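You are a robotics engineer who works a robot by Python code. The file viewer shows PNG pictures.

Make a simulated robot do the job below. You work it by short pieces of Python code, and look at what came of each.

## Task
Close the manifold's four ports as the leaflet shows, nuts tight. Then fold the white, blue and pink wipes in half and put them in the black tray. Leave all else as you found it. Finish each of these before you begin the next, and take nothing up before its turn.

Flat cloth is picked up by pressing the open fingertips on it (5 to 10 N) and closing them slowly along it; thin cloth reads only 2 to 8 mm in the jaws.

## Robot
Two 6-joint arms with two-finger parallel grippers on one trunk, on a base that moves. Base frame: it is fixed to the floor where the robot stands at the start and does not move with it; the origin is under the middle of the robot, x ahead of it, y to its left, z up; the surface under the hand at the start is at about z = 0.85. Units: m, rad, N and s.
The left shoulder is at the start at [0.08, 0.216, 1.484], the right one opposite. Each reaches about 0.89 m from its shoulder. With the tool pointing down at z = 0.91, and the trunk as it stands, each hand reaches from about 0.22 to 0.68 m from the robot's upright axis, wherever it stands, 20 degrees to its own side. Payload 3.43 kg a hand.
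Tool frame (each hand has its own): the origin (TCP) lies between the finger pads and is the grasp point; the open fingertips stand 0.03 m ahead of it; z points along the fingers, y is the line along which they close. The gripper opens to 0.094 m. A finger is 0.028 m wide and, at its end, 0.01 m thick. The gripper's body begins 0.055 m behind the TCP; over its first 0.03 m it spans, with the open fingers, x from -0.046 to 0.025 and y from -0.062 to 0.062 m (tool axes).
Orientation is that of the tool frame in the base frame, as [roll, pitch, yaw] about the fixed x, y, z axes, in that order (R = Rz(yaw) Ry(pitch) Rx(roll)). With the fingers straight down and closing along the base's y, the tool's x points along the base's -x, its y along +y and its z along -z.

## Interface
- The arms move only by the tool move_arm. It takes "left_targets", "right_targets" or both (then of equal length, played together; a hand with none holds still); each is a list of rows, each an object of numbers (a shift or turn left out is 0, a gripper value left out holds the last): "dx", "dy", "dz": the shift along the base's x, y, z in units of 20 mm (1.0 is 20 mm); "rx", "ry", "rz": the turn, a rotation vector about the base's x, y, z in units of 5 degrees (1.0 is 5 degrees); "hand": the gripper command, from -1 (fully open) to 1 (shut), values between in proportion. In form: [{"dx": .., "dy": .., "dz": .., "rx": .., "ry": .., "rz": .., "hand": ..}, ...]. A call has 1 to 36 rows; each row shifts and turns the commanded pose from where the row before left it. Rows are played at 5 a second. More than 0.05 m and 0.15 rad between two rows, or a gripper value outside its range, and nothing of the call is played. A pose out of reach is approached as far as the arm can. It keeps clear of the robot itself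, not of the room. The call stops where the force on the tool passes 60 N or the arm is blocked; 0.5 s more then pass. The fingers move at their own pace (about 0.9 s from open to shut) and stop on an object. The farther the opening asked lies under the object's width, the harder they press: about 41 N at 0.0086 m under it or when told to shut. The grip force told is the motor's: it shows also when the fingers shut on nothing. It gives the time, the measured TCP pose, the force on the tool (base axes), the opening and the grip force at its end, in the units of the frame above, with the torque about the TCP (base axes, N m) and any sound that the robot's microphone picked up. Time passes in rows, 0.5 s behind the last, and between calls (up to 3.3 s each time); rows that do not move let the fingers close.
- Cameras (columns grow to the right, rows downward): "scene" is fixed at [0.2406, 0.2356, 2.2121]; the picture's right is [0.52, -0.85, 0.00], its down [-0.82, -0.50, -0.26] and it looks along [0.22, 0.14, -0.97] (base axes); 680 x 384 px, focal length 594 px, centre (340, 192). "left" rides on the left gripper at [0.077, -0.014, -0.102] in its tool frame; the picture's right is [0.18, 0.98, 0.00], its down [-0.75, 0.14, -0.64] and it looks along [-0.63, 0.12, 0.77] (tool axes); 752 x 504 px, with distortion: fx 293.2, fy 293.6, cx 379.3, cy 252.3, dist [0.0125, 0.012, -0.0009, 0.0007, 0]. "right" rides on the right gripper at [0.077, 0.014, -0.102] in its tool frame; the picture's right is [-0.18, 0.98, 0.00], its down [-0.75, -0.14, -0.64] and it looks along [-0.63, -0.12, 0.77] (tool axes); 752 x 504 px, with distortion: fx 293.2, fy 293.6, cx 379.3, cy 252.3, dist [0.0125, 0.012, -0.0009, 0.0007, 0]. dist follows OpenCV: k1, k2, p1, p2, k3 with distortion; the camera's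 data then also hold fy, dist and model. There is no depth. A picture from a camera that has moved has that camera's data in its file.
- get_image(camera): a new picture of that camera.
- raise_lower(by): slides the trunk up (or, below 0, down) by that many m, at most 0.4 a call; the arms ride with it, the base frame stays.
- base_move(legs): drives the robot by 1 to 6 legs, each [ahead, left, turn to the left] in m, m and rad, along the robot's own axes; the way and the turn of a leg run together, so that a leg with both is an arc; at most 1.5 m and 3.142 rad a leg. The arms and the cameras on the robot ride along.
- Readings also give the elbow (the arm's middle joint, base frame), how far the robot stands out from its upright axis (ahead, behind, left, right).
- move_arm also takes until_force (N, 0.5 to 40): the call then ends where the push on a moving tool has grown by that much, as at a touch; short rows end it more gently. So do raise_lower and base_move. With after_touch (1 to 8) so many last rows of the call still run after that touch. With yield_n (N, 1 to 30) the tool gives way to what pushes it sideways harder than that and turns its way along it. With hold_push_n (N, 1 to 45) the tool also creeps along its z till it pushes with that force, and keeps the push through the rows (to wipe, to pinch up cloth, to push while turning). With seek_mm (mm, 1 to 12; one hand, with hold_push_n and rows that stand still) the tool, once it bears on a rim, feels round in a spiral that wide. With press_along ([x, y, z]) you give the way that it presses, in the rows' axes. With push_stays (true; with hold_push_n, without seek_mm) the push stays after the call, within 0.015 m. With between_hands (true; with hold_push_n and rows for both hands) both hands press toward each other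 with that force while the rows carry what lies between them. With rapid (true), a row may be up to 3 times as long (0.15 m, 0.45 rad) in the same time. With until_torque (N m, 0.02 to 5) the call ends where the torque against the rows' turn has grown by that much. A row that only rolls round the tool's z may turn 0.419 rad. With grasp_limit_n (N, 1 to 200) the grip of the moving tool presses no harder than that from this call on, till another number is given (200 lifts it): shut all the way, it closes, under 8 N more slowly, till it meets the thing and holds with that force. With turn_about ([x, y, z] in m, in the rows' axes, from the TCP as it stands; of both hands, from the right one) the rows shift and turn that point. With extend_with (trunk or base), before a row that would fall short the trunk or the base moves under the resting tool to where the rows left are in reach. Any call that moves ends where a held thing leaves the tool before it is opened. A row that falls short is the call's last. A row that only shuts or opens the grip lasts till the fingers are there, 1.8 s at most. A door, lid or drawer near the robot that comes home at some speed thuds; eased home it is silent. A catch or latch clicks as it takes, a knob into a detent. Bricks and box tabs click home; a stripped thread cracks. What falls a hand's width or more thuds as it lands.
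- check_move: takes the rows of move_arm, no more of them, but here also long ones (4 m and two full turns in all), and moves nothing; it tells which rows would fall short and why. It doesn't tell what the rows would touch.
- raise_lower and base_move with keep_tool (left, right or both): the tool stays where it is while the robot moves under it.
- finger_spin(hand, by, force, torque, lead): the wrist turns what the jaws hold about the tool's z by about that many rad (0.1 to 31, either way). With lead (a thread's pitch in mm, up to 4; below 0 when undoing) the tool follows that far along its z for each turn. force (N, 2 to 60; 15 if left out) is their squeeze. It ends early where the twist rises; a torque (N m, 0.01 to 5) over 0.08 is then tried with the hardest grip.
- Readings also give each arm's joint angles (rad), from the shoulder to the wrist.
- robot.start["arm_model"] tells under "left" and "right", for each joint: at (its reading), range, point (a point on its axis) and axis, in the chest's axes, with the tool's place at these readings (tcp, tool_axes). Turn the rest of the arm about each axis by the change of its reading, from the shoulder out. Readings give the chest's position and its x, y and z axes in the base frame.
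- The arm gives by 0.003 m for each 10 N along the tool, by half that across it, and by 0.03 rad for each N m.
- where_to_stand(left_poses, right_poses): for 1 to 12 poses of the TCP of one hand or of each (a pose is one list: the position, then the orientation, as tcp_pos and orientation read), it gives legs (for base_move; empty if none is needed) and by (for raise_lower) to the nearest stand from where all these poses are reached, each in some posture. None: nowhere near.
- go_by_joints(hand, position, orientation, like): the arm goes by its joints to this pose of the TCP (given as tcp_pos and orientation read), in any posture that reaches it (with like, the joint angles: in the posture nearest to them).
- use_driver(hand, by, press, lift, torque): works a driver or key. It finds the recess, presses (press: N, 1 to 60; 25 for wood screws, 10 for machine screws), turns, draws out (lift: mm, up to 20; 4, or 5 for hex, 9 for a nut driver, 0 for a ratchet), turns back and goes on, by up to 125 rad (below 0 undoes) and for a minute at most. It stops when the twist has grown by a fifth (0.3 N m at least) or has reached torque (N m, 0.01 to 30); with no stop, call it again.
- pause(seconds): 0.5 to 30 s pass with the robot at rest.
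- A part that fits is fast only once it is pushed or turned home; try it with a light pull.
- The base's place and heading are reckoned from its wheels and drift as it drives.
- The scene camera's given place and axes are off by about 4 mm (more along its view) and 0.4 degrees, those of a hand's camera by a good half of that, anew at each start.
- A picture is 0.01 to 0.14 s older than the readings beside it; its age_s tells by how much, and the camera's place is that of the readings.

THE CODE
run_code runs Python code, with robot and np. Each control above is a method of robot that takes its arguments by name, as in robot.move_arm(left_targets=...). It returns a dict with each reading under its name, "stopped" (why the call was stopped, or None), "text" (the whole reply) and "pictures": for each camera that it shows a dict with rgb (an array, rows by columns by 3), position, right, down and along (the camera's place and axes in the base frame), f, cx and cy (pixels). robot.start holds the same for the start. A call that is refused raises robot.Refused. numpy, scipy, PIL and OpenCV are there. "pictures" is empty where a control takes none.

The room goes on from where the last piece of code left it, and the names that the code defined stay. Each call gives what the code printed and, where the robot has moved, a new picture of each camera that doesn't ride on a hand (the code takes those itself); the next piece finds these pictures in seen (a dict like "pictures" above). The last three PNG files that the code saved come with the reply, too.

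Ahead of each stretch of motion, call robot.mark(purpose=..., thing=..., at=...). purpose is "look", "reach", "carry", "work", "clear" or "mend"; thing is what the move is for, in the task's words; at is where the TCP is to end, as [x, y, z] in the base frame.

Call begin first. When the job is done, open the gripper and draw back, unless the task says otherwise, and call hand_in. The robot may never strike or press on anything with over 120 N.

Request:
begin()

```text
The code runs in /workdir/runs/start0.
clock: 0.0
left_tcp_pos: [0.3653, 0.4995, 1.0285]
left_orientation: [3.142, -0.002, 3.142]
left_wrist_force: [0.0, 0.0, 0.0]
left_wrist_torque: [0.0, 0.0, 0.0]
left_grip_width: 0.0941
left_finger_force: 0.0
left_joint angles: [0.784, 0.175, 0.0, 1.834, 0.0, -2.009, -0.784]
left_elbow: [0.15, 0.286, 1.133]
right_tcp_pos: [0.5315, 0.0021, 0.9776]
right_orientation: [-3.142, 0.0, -3.142]
right_wrist_force: [0.0, 0.0, 0.0]
right_wrist_torque: [0.0, 0.0, 0.0]
right_grip_width: 0.0941
right_finger_force: 0.1
right_joint angles: [-0.449, 0.419, 0.0, 1.314, 0.0, -1.733, 0.449]
right_elbow: [0.243, -0.137, 1.168]
trunk travel left (down, up): [-0.815, 0.025]
robot x, y, heading: [0.0007, 0.0, -0.002]
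stands out: [0.58, 0.33, 0.56, 0.31]
chest position: [0.0003, 0.0002, 1.4835]
chest axes: [[1.0, 0.0, -0.0002], [0.0, 1.0, -0.0001], [0.0002, 0.0001, 1.0]]
at 0 s; pictures: scene
```

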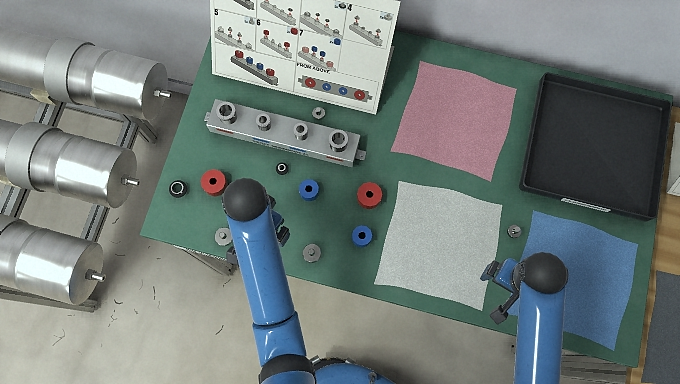

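```python
from PIL import Image
import cv2, json
print(robot.start.keys())
print(robot.start['arm_model'])
def save(p,name,scale=1,crop=None):
    im=Image.fromarray(p['rgb'] if isinstance(p,dict) else p)
    if crop: im=im.crop(crop)
    if scale!=1: im=im.resize((int(im.width*scale),int(im.height*scale)),Image.LANCZOS)
    im.save(name)
s=robot.get_image(camera='scene'); 
print(s.keys()); print(s['text'])
S=s['pictures']['scene']
L=robot.get_image(camera='left')['pictures']['left']
R=robot.get_image(camera='right')['pictures']['right']
print({k:v for k,v in L.items() if k!='rgb'})
save(S,'s.png',2.5);save(L,'l.png',2);save(R,'r.png',2)
```

```text
dict_keys(['stopped', 'text', 'clock', 'left_tcp_pos', 'left_orientation', 'left_wrist_force', 'left_wrist_torque', 'left_grip_width', 'left_finger_force', 'left_joint angles', 'left_elbow', 'right_tcp_pos', 'right_orientation', 'right_wrist_force', 'right_wrist_torque', 'right_grip_width', 'right_finger_force', 'right_joint angles', 'right_elbow', 'trunk travel left (down, up)', 'robot x, y, heading', 'stands out', 'chest position', 'chest axes', 'pictures', 'arm_model'])
{'left': {'at': [0.78278, 0.17383, 0.0, 1.83347, -0.0007, -2.00887, -0.78348], 'range': [[-1.8675, 1.8675], [-1.15192, 2.16421], [0.0, 0.0], [0.03491, 2.56563], [-2.86234, 2.86234], [-2.00713, 2.00713], [-3.00197, 3.00197]], 'point': [[0.0797, 0.2155, 0.1021], [0.0797, 0.2155, 0.0003], [0.093, 0.2287, -0.1068], [0.15, 0.2854, -0.3503], [0.2264, 0.3614, -0.3409], [0.3651, 0.4994, -0.2495], [0.365, 0.4994, -0.3195]], 'axis': [[-0.0002, -0.0001, 1.0], [0.7053, -0.7089, 0.0001], [0.0, 0.0, 0.0], [0.7053, -0.7089, 0.0001], [-0.6424, -0.6391, -0.423], [0.7055, -0.7087, -0.0005], [0.0013, 0.0006, 1.0]], 'slides': [False, False, False, False, False, False, False],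 'tcp': [0.3649, 0.4993, -0.4545], 'tool_axes': [[-1.0, 0.0004, 0.0013], [0.0004, 1.0, -0.0006], [-0.0013, -0.0006, -1.0]]}, 'right': {'at': [-0.44942, 0.41958, 0.0, 1.31458, -0.00017, -1.73346, 0.44872], 'range': [[-1.8675, 1.8675], [-1.15192, 2.16421], [0.0, 0.0], [0.03491, 2.56563], [-2.86234, 2.86234], [-2.00713, 2.00713], [-3.00197, 3.00197]], 'point': [[0.0797, -0.2158, 0.1021], [0.0797, -0.2158, 0.0002], [0.1196, -0.1965, -0.0991], [0.2432, -0.1369, -0.3157], [0.339, -0.0908, -0.3356], [0.5309, 0.0018, -0.3005], [0.5309, 0.0018, -0.3705]], 'axis': [[0.0002, 0.0001, -1.0], [0.4344, -0.9007, 0.0], [0.0, 0.0, 0.0], [0.4344, -0.9007, 0.0], [0.8887, 0.4286, 0.1629], [0.4344, -0.9007, 0.0001], [0.0009, 0.0003, -1.0]], 'slides': [False, False, False, False, False, False, False], 'tcp': [0.531, 0.0019, -0.5055], 'tool_axes': [[-1.0, -0.0006, -0.0009], [-0.0006, 1.0, 0.0003], [0.0009, 0.0003, -1.0]]}}
dict_keys(['stopped', 'text', 'taken', 'pictures'])
taken
{'position': array([0.2885, 0.4859, 1.1309]), 'right': array([-1.847e-01,  9.828e-01,  2.000e-04]), 'down': array([0.7547, 0.1417, 0.6407]), 'along': array([ 0.6295,  0.1185, -0.7678]), 'f': 293.2, 'cx': 379.3, 'cy': 252.3, 'fy': 293.6, 'dist': array([ 0.0125,  0.012 , -0.0009,  0.0007,  0.    ]), 'model': 'radial', 'age_s': 0.103}
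at 0 s; pictures: s.png, l.png, r.png
```

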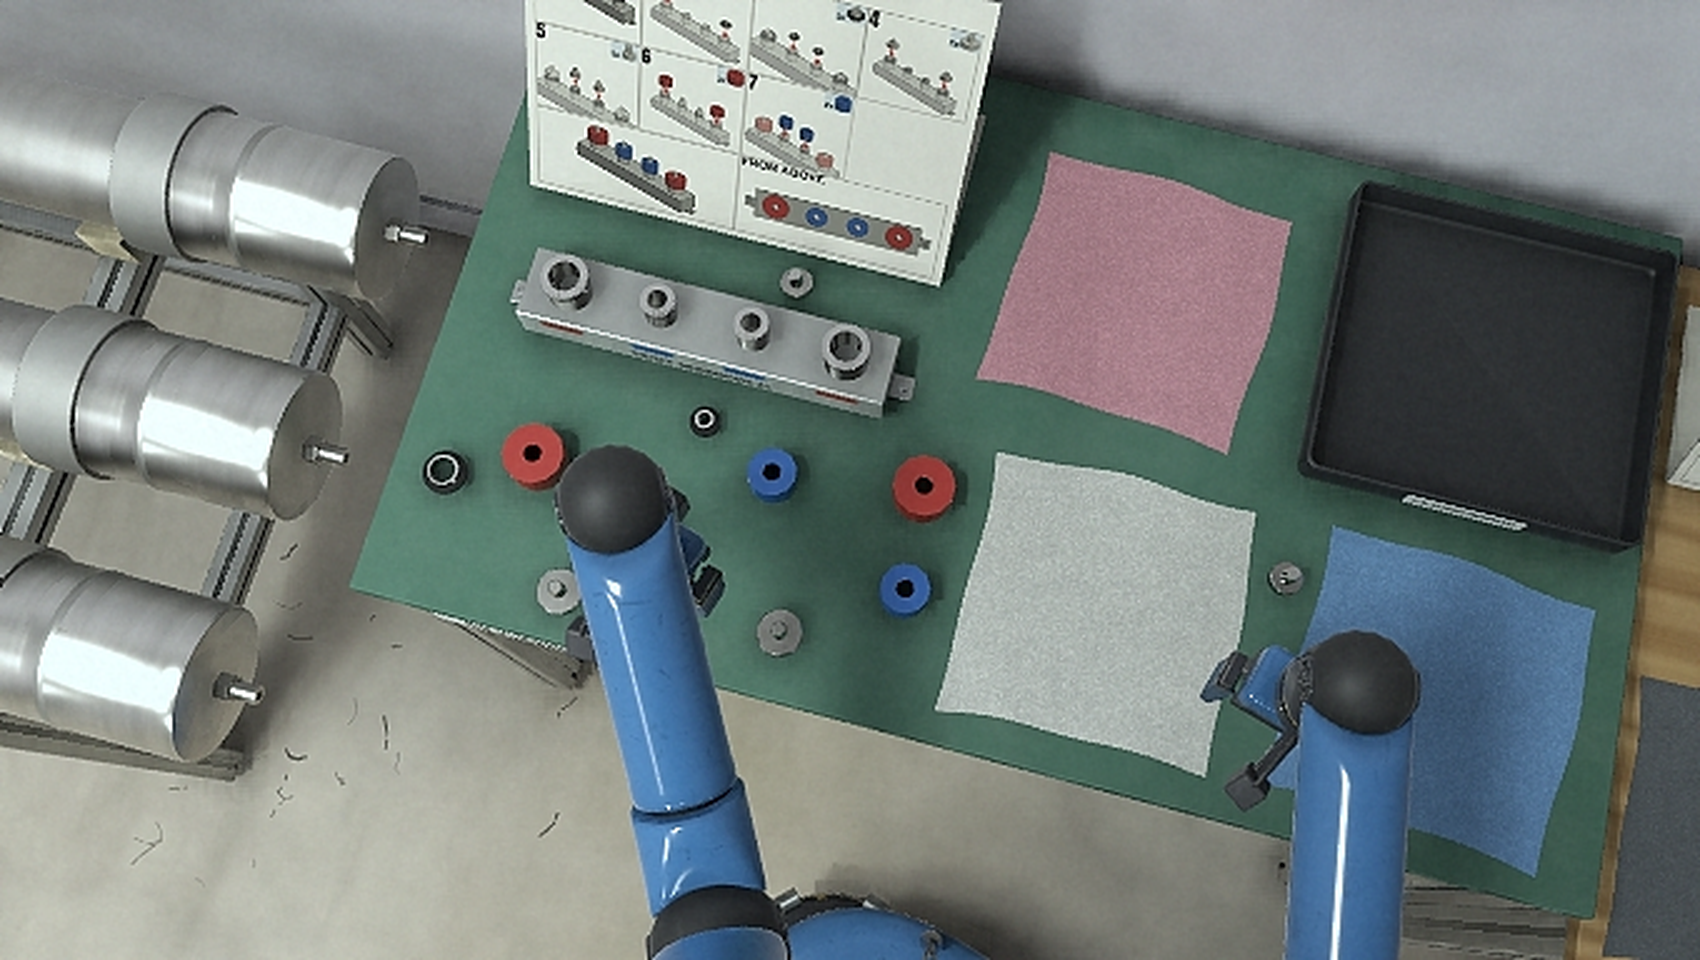

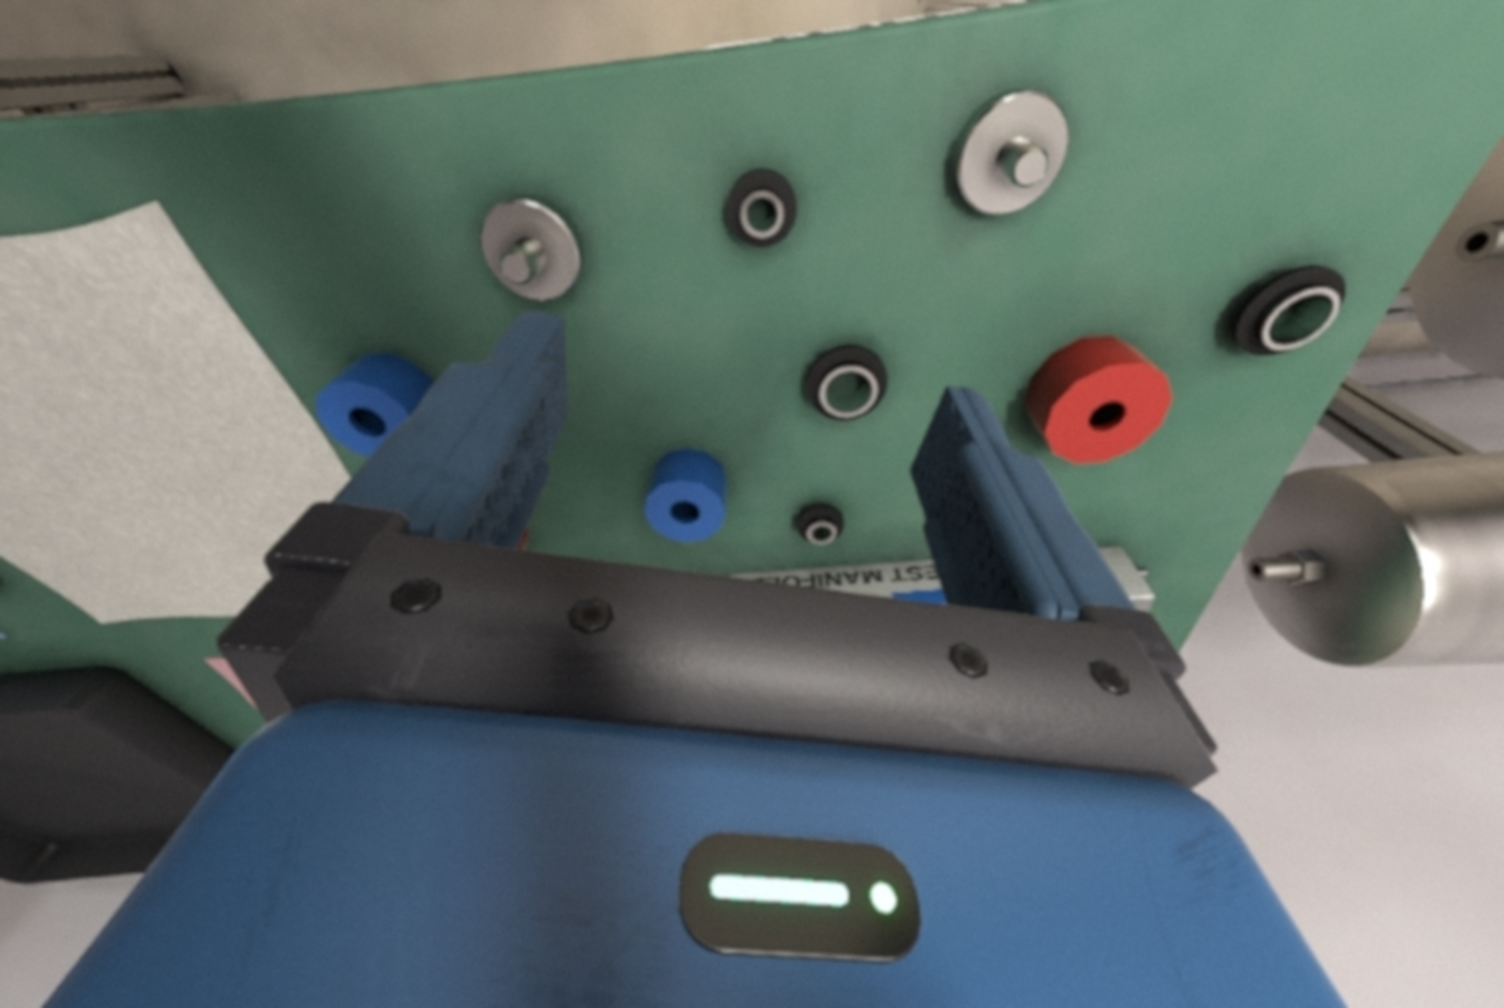

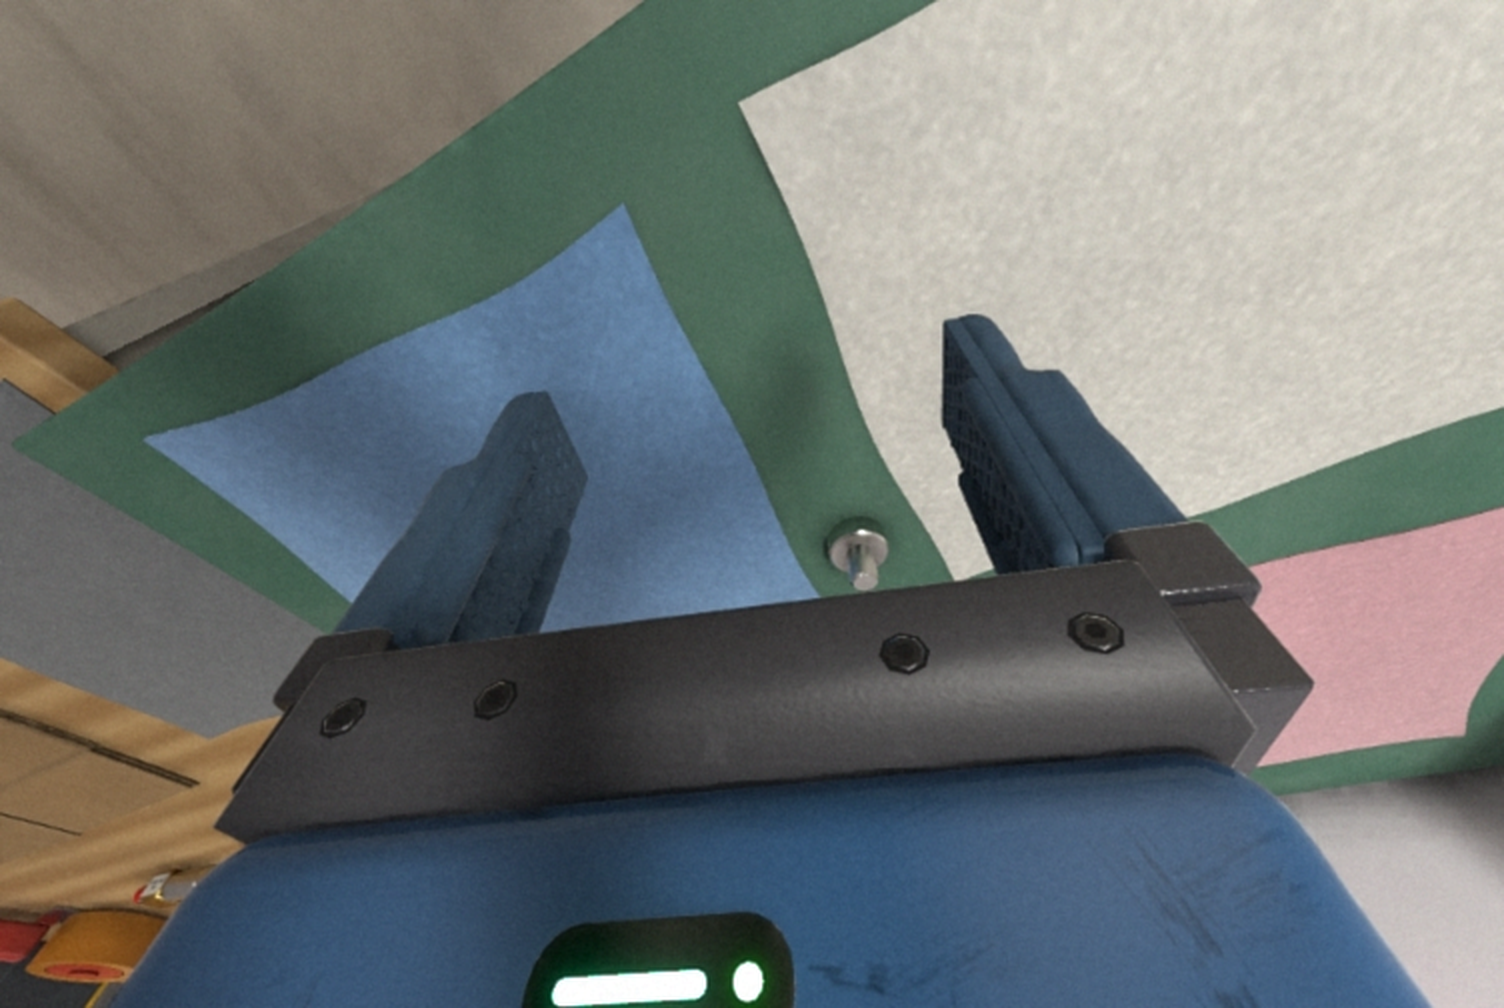

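```python
def grab(cam,n=4):
    ps=[robot.get_image(camera=cam)['pictures'][cam] for i in range(n)]
    p=dict(ps[-1]); p['rgb']=np.mean([q['rgb'].astype(float) for q in ps],0).round().astype(np.uint8); return p
def ray(p,u,v):
    if 'dist' in p and p['dist'] is not None:
        K=np.array([[p['f'],0,p['cx']],[0,p.get('fy',p['f']),p['cy']],[0,0,1]])
        x,y=cv2.undistortPoints(np.array([[[u,v]]],float),K,np.array(p['dist'],float))[0,0]
    else: x,y=(u-p['cx'])/p['f'],(v-p['cy'])/p['f']
    d=np.array(p['along'])+x*np.array(p['right'])+y*np.array(p['down']); return d/np.linalg.norm(d)
def onz(p,u,v,z):
    d=ray(p,u,v); o=np.array(p['position']); return o+d*(z-o[2])/d[2]
def proj(p,X):
    X=np.atleast_2d(X)-np.array(p['position'])
    c=np.stack([X@p['right'],X@p['down'],X@p['along']],1)
    K=np.array([[p['f'],0,p['cx']],[0,p.get('fy',p['f']),p['cy']],[0,0,1]])
    dist=np.array(p['dist'],float) if 'dist' in p else np.zeros(5)
    return cv2.projectPoints(c.astype(float),np.zeros(3),np.zeros(3),K,dist)[0][:,0]
def tri(obs):
    A=np.zeros((3,3));b=np.zeros(3)
    for p,u,v in obs:
        d=ray(p,u,v);M=np.eye(3)-np.outer(d,d);A+=M;b+=M@p['position']
    X=np.linalg.solve(A,b)
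    return X,[float(np.linalg.norm(np.cross(X-p['position'],ray(p,u,v)))) for p,u,v in obs]
def ortho(p,x0,x1,y0,y1,z,res=0.0005):
    # top view: up=+x, left=+y
    xs=np.arange(x1,x0,-res);ys=np.arange(y1,y0,-res)
    X,Y=np.meshgrid(xs,ys,indexing='ij')
    P=np.stack([X.ravel(),Y.ravel(),np.full(X.size,z)],1)-p['position']
    a=P@p['along'];x=(P@p['right'])/a;y=(P@p['down'])/a
    if 'dist' in p:
        k1,k2,p1,p2,k3=p['dist'];r2=x*x+y*y;s=1+k1*r2+k2*r2*r2
        x,y=x*s+2*p1*x*y+p2*(r2+2*x*x),y*s+p1*(r2+2*y*y)+2*p2*x*y
    u=(x*p['f']+p['cx']);v=(y*p.get('fy',p['f'])+p['cy']);u[a<0]=-1
    return cv2.remap(p['rgb'],u.reshape(X.shape).astype(np.float32),v.reshape(X.shape).astype(np.float32),cv2.INTER_CUBIC)
np.set_printoptions(precision=4,suppress=True)
S0=grab('scene',10);L0=grab('left',6);R0=grab('right',6)
print({k:v for k,v in S0.items() if k!='rgb'})
save(S0,'s.png',7,(200,0,410,125))
save(S0,'s2.png',6,(160,90,400,275))
o=ortho(S0,0.1,1.1,-0.35,0.9,0.85,0.001)
for x in np.arange(0.1,1.1,0.1):
    r=int(round((1.1-x)/0.001)); cv2.line(o,(0,r),(o.shape[1],r),(255,255,0),1); cv2.putText(o,'%.1f'%x,(0,r-3),0,0.5,(255,0,0),1)
for y in np.arange(-0.3,0.9,0.1):
    c=int(round((0.9-y)/0.001)); cv2.line(o,(c,0),(c,o.shape[0]),(255,255,0),1); cv2.putText(o,'%.1f'%y,(c,15),0,0.5,(255,0,0),1)
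save(o,'o.png',1.2)
```

```text
{'position': array([0.2406, 0.2356, 2.2121]), 'right': array([ 0.5214, -0.8533,  0.    ]), 'down': array([-0.8242, -0.5036, -0.2589]), 'along': array([ 0.221 ,  0.135 , -0.9659]), 'f': 593.7, 'cx': 340.0, 'cy': 192.0, 'age_s': 0.117}
at 0 s; pictures: s.png, s2.png, o.png
```

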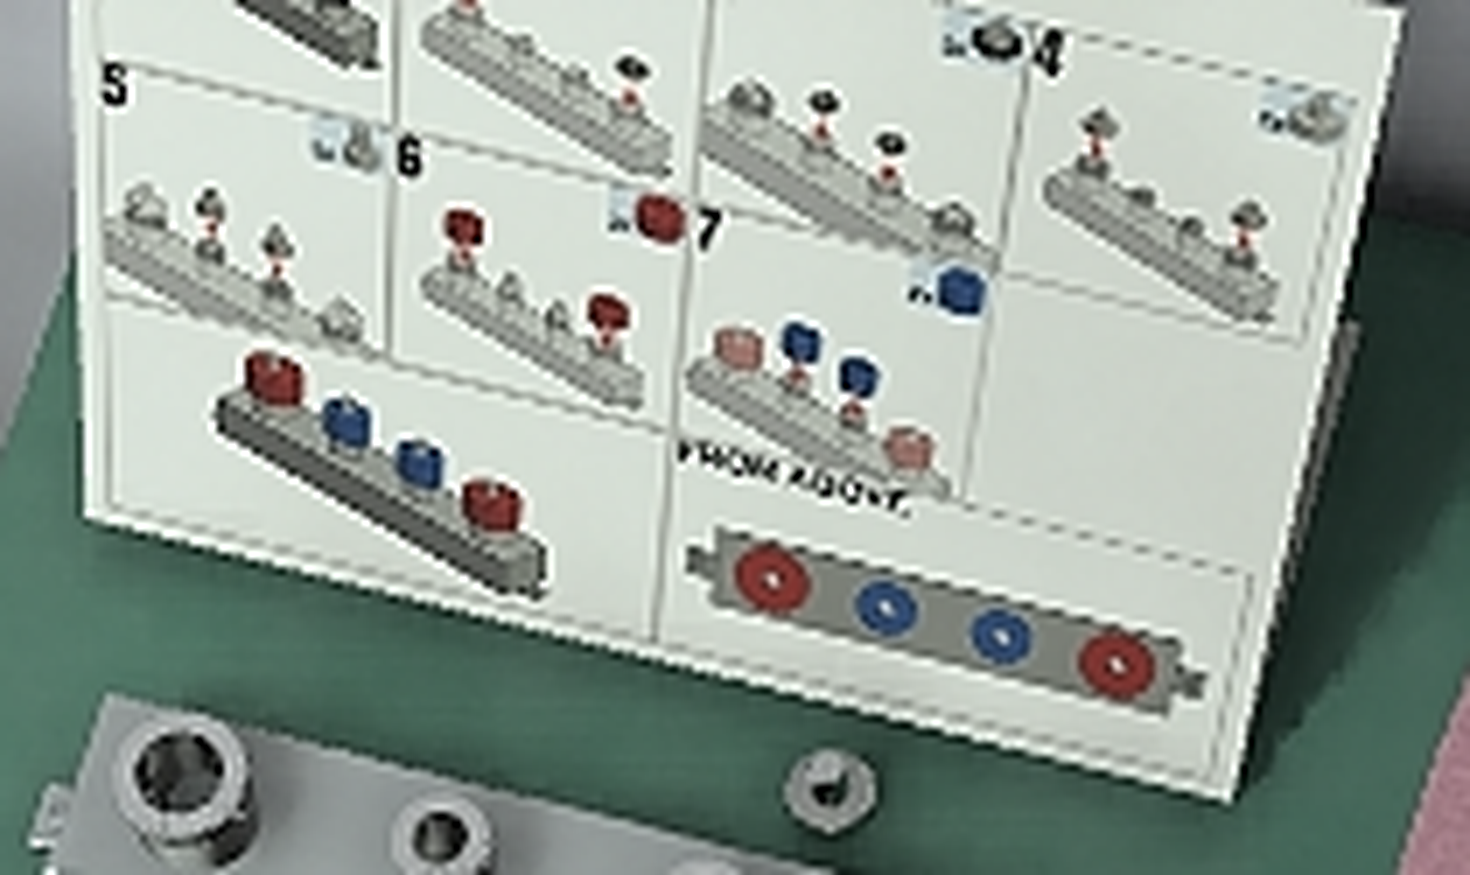

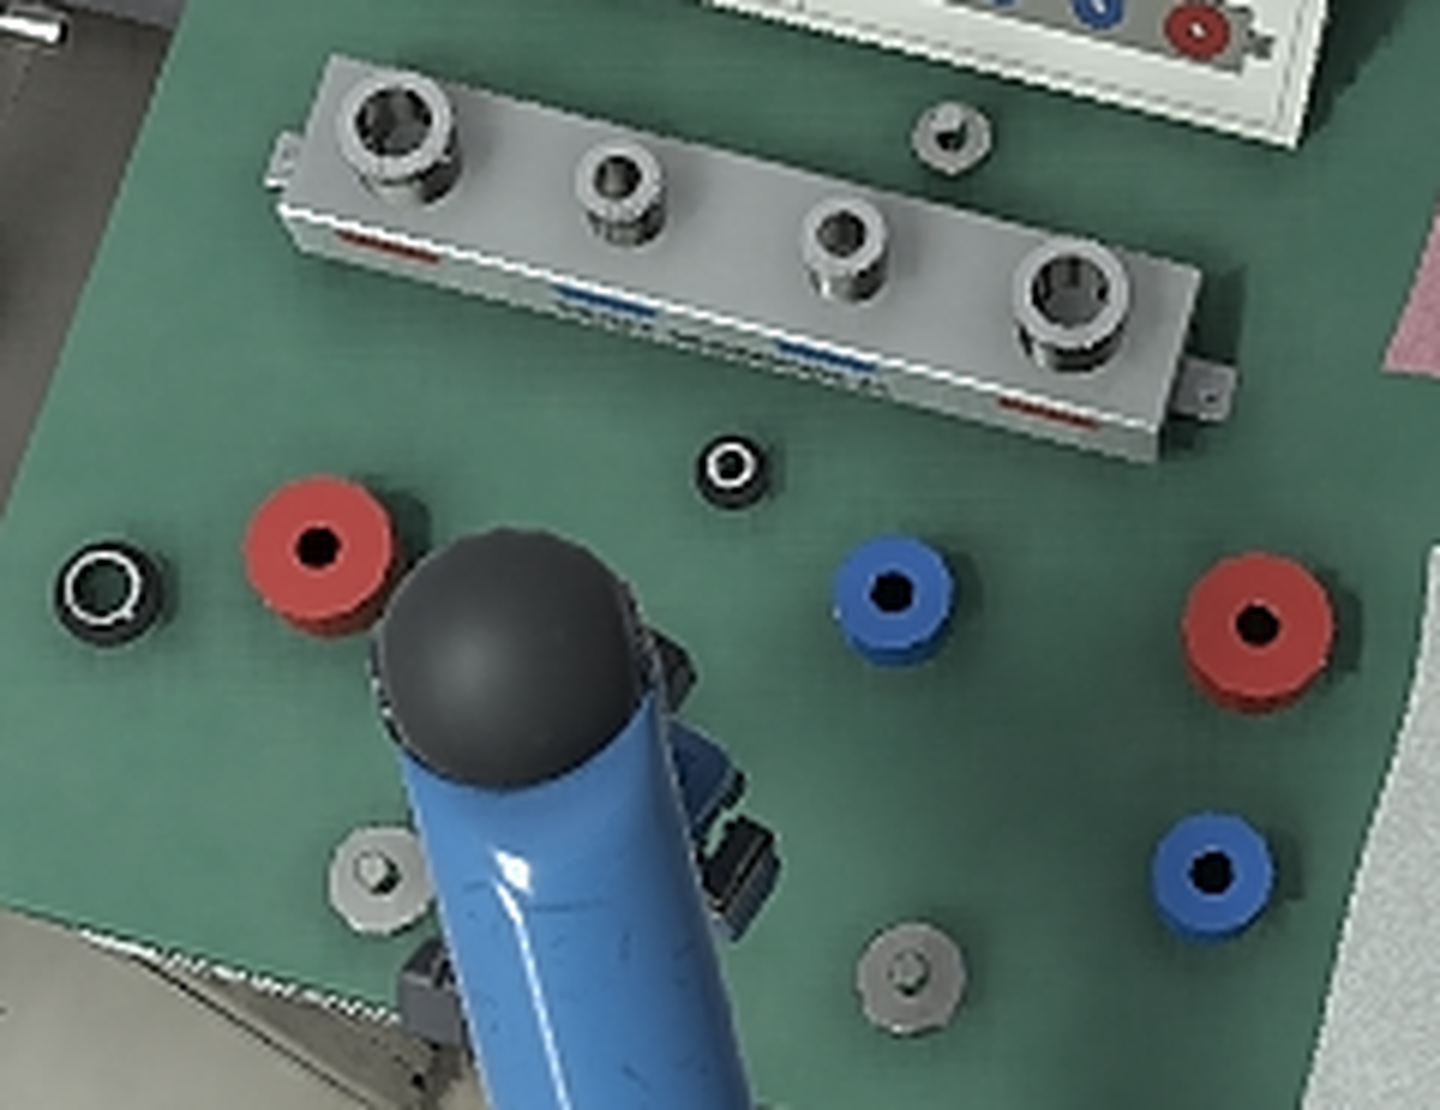

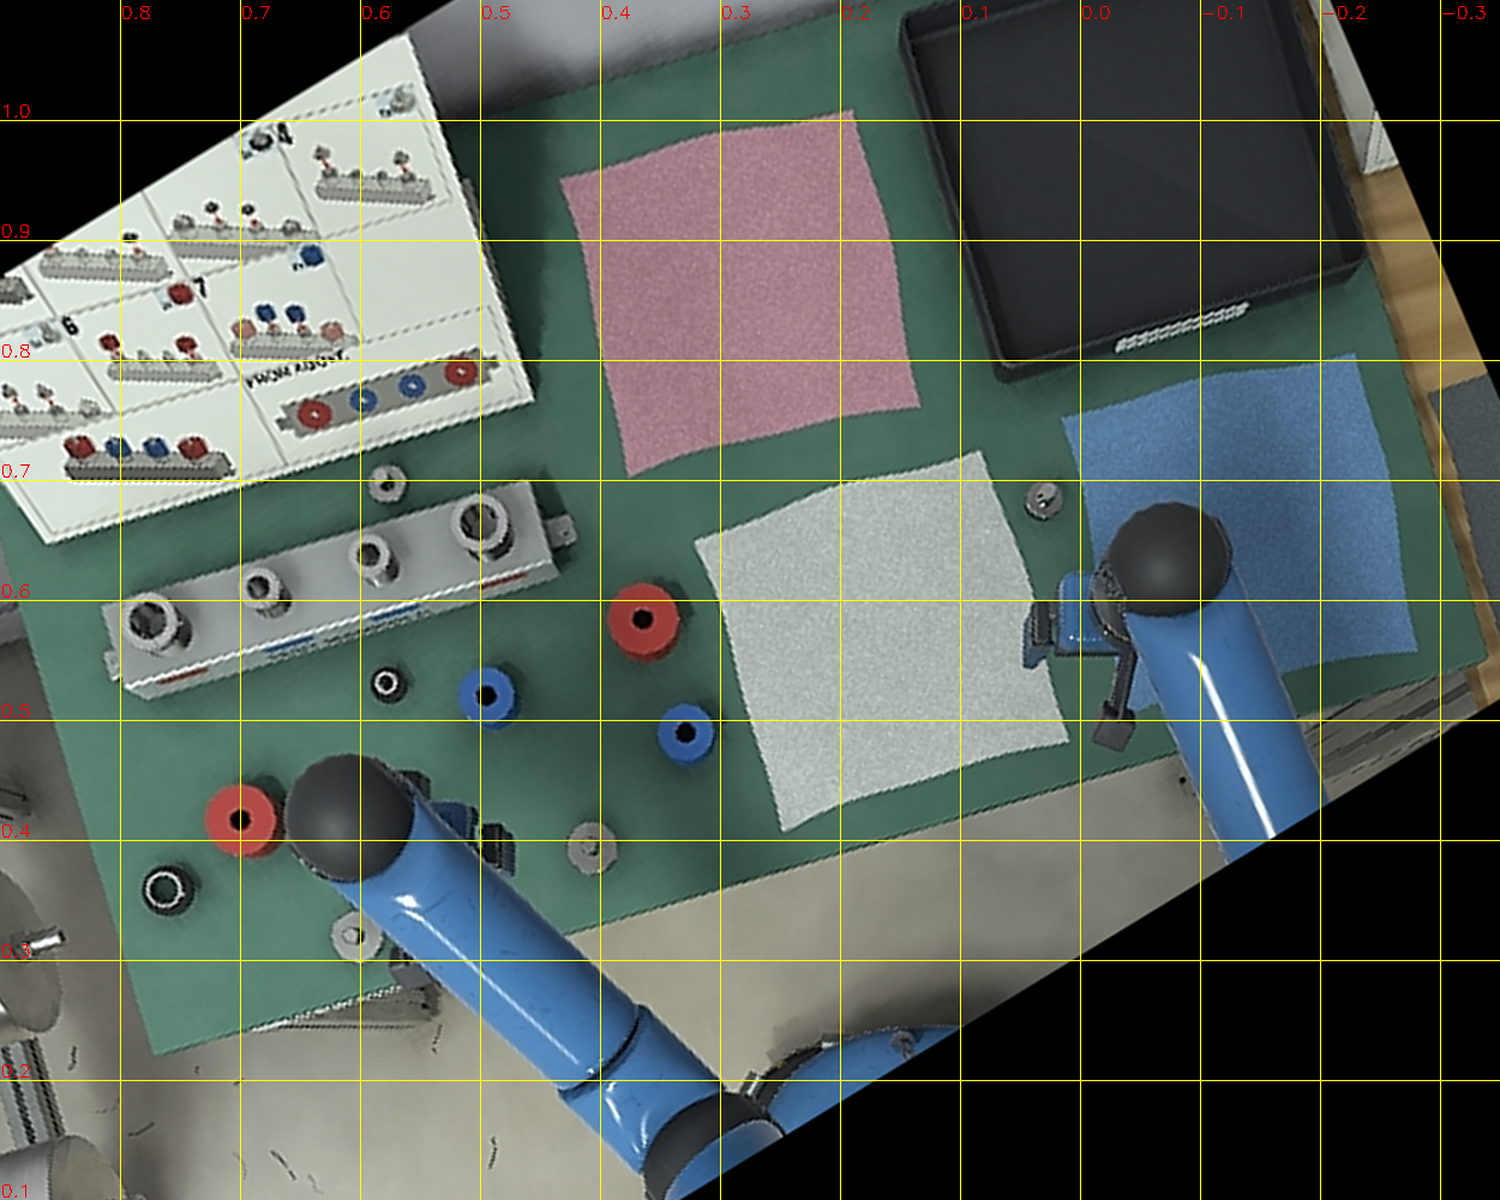

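```python
from scipy.spatial.transform import Rotation as Rot
from scipy.optimize import least_squares
AM=robot.start['arm_model']
def fk(h,q):
    m=AM[h];T=np.eye(4);pts=[]
    for i in range(7):
        ax=np.array(m['axis'][i]);p=np.array(m['point'][i])
        pts.append((T@np.r_[p,1])[:3])
        if np.linalg.norm(ax)<0.5: continue
        Ri=Rot.from_rotvec(ax/np.linalg.norm(ax)*(q[i]-m['at'][i])).as_matrix()
        Ti=np.eye(4);Ti[:3,:3]=Ri;Ti[:3,3]=p-Ri@p;T=T@Ti
    return (T@np.r_[m['tcp'],1])[:3],T[:3,:3]@np.array(m['tool_axes']).T,pts
def ik(h,pos,Rm,base=(0,0,0),cz=1.4835,q0=None):
    Rb=Rot.from_euler('z',base[2]).as_matrix()
    p=Rb.T@(np.array(pos)-np.array([base[0],base[1],cz]));Rr=Rb.T@Rm
    idx=[0,1,3,4,5,6];rg=np.array(AM[h]['range'])[idx]
    def f(x):
        q=np.zeros(7);q[idx]=x;a,b,_=fk(h,q)
        return np.r_[a-p,0.2*Rot.from_matrix(b@Rr.T).as_rotvec()]
    x0=np.clip(np.array(AM[h]['at'] if q0 is None else q0)[idx],rg[:,0]+1e-3,rg[:,1]-1e-3)
    r=least_squares(f,x0,bounds=(rg[:,0],rg[:,1]));q=np.zeros(7);q[idx]=r.x
    return q,float(np.linalg.norm(r.fun))
def Rdown(yaw,pitch=0,roll=0):
    # yaw (deg): 0 = camera on the -x side; pitch>0 leans the fingers ahead
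    return Rot.from_euler('z',yaw,degrees=True).as_matrix()@Rot.from_euler('y',-pitch,degrees=True).as_matrix()@Rot.from_euler('x',roll,degrees=True).as_matrix()@np.diag([-1.,1,-1])
def pose(p,Rm): return list(map(float,p))+list(map(float,Rot.from_matrix(Rm).as_euler('xyz')))
e1=onz(S0,351/2.5,586/2.5,0.85);e2=onz(S0,1594/2.5,918/2.5,0.85)
t=(e1-e2)/np.linalg.norm(e1-e2);n=np.array([t[1],-t[0],0]);TH=np.degrees(np.arctan2(n[1],n[0]));D0=n@e1
print(e1,e2,TH,D0)
def uw(p): return np.array([n[:2]@np.array(p)[:2]-D0,t[:2]@np.array(p)[:2]])
def xy(u,w,z=None):
    p=(u+D0)*n[:2]+w*t[:2]
    return p if z is None else np.r_[p,z]
for u in [0.33,0.41,0.5,0.6,0.65,0.7]:
    r=robot.where_to_stand(left_poses=[pose(xy(u,0.36,0.88),Rdown(TH))])
    print(u,r['text'])
r=robot.where_to_stand(left_poses=[pose(xy(*a),Rdown(TH)) for a in [(0.131,0.627,0.88),(0.05,0.39,0.88),(0.406,0.357,0.88),(0.326,0.555,1.0),(0.326,0.283,1.0),(0.047,0.485,1.0)]],right_poses=[pose(xy(*a),Rdown(TH)) for a in [(0.235,-0.166,0.88),(0.326,0.374,0.97)]])
print(r)
```

```text
[0.2224 0.7696 0.85  ] [ 0.5531 -0.3412  0.85  ] 16.580469549069807 0.43276099640874954
0.33 legs: [[0.15, 0.15, 0.0]]
by: -0.1
0.41 legs: [[0.225, 0.15, 0.0]]
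by: -0.1
0.5 legs: [[0.225, 0.225, 0.0]]
by: -0.2
0.6 legs: [[0.225, 0.225, 0.0]]
by: -0.3
0.65 legs: [[0.15, 0.375, 0.0], [0.0, 0.0, -0.524]]
by: -0.3
0.7 legs: None
by: None
{'stopped': None, 'text': 'legs: None\nby: None', 'legs': None, 'by': None, 'pictures': {}}
at 0 s; pictures: scene
```

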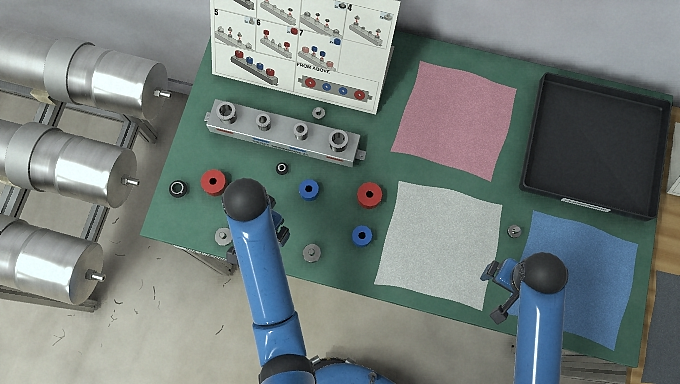

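```python
rows=[{'dx':-6,'dz':-6}]+[{'dx':-1}]*22
print(robot.check_move(right_targets=rows)['text'])
rows=[{'dx':-6,'dz':-6,'ry':8}]+[{'dx':-1}]*22
print(robot.check_move(right_targets=rows)['text'])
save(np.ascontiguousarray(L0['rgb'][::-1,::-1]),'l.png',3,(250,380,752,504))
save(S0,'s.png',5,(150,230,450,384))
save(S0,'s2.png',5,(450,230,680,384))
```

```text
right hand would fall short: row 12, 13, 14, 15, 16, 17, 18, 19, 20, 21, 22, 23 (row 12: the arm would meet the robot's body; short by 0.008 m and 0.0 rad; no clear posture reaches the last pose from here; it does with the base 0.0 m ahead and 0.2 to the left; with extend_with the robot looks for a place from which the rows are in reach)
right hand would fall short: row 1, 16, 17, 18, 19, 20, 21, 22, 23 (row 1: the arm is stretched; short by 0.011 m and 0.052 rad; no clear posture reaches the last pose from here; it does with the base 0.0 m ahead and 0.2 to the left; with extend_with the robot looks for a place from which the rows are in reach)
at 0 s; pictures: scene, l.png, s.png, s2.png
```

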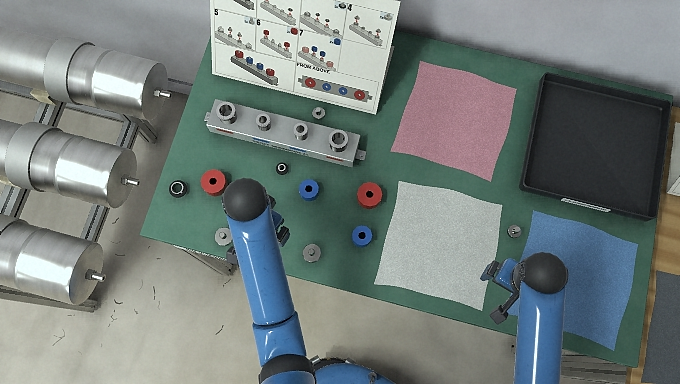

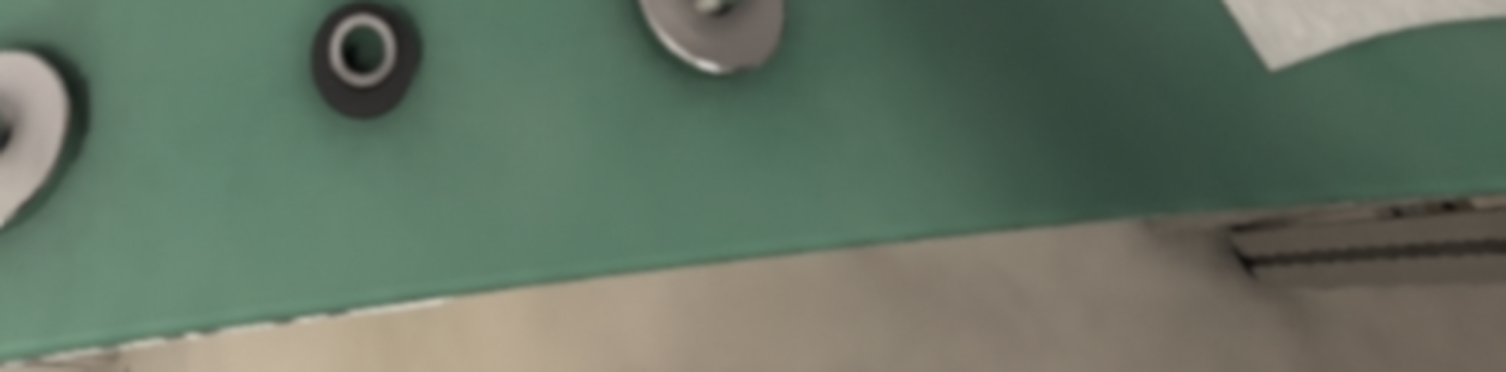

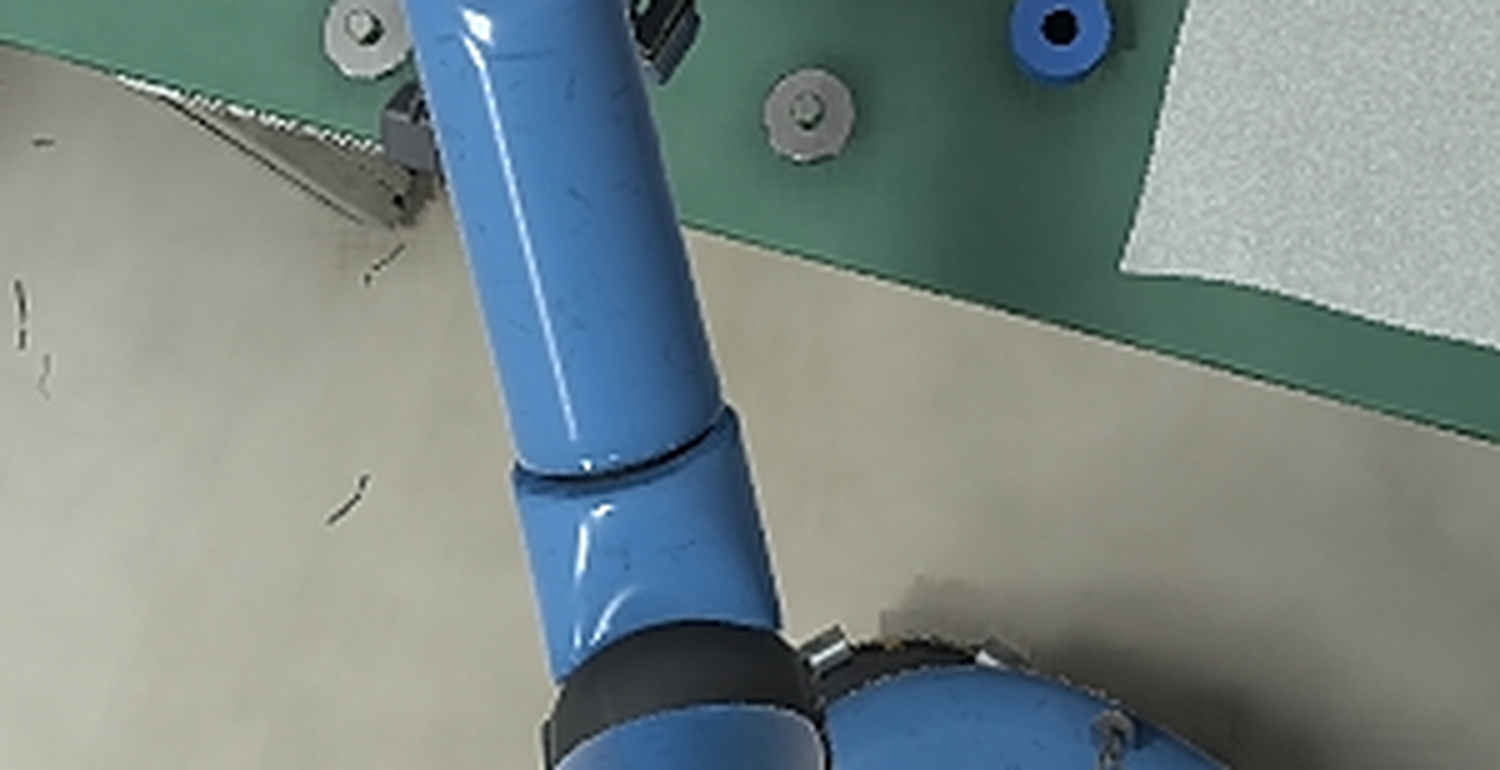

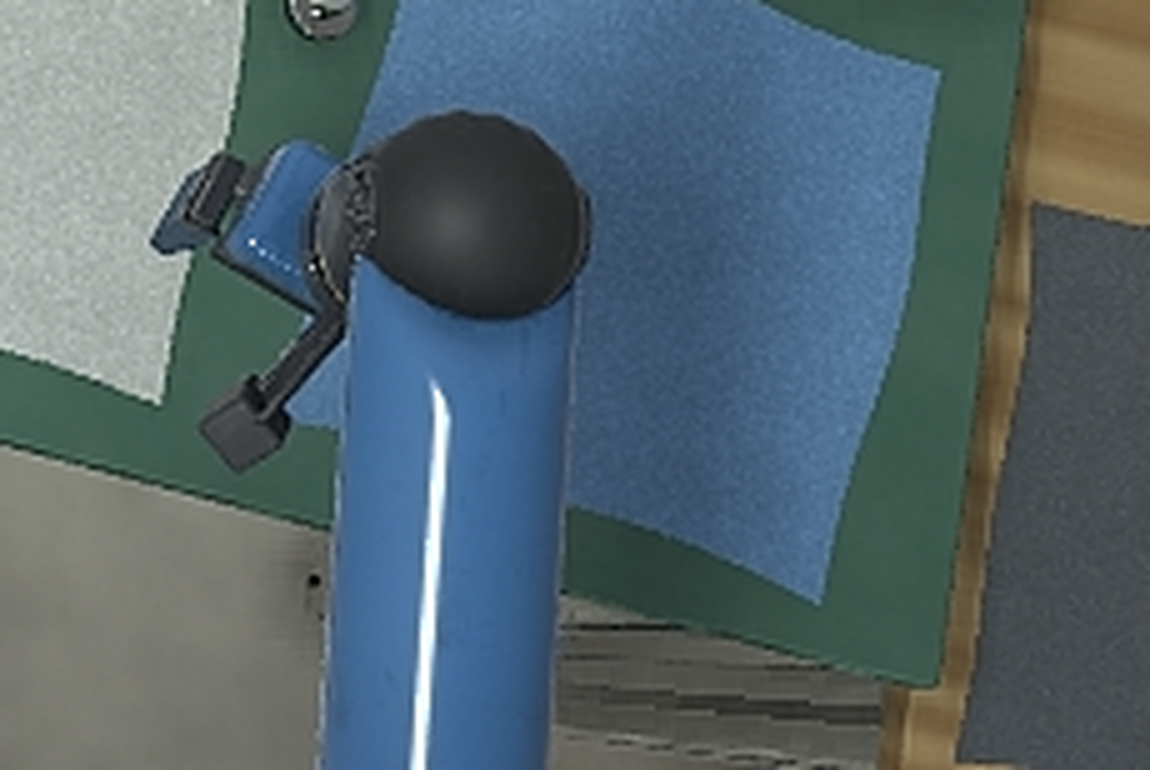

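```python
save(L0,'a.png',5,(340,30,690,290))
save(L0,'b.png',5,(140,80,420,290))
save(R0,'c.png',12,(390,240,470,310))
```

```text
at 0 s; pictures: a.png, b.png, c.png
```

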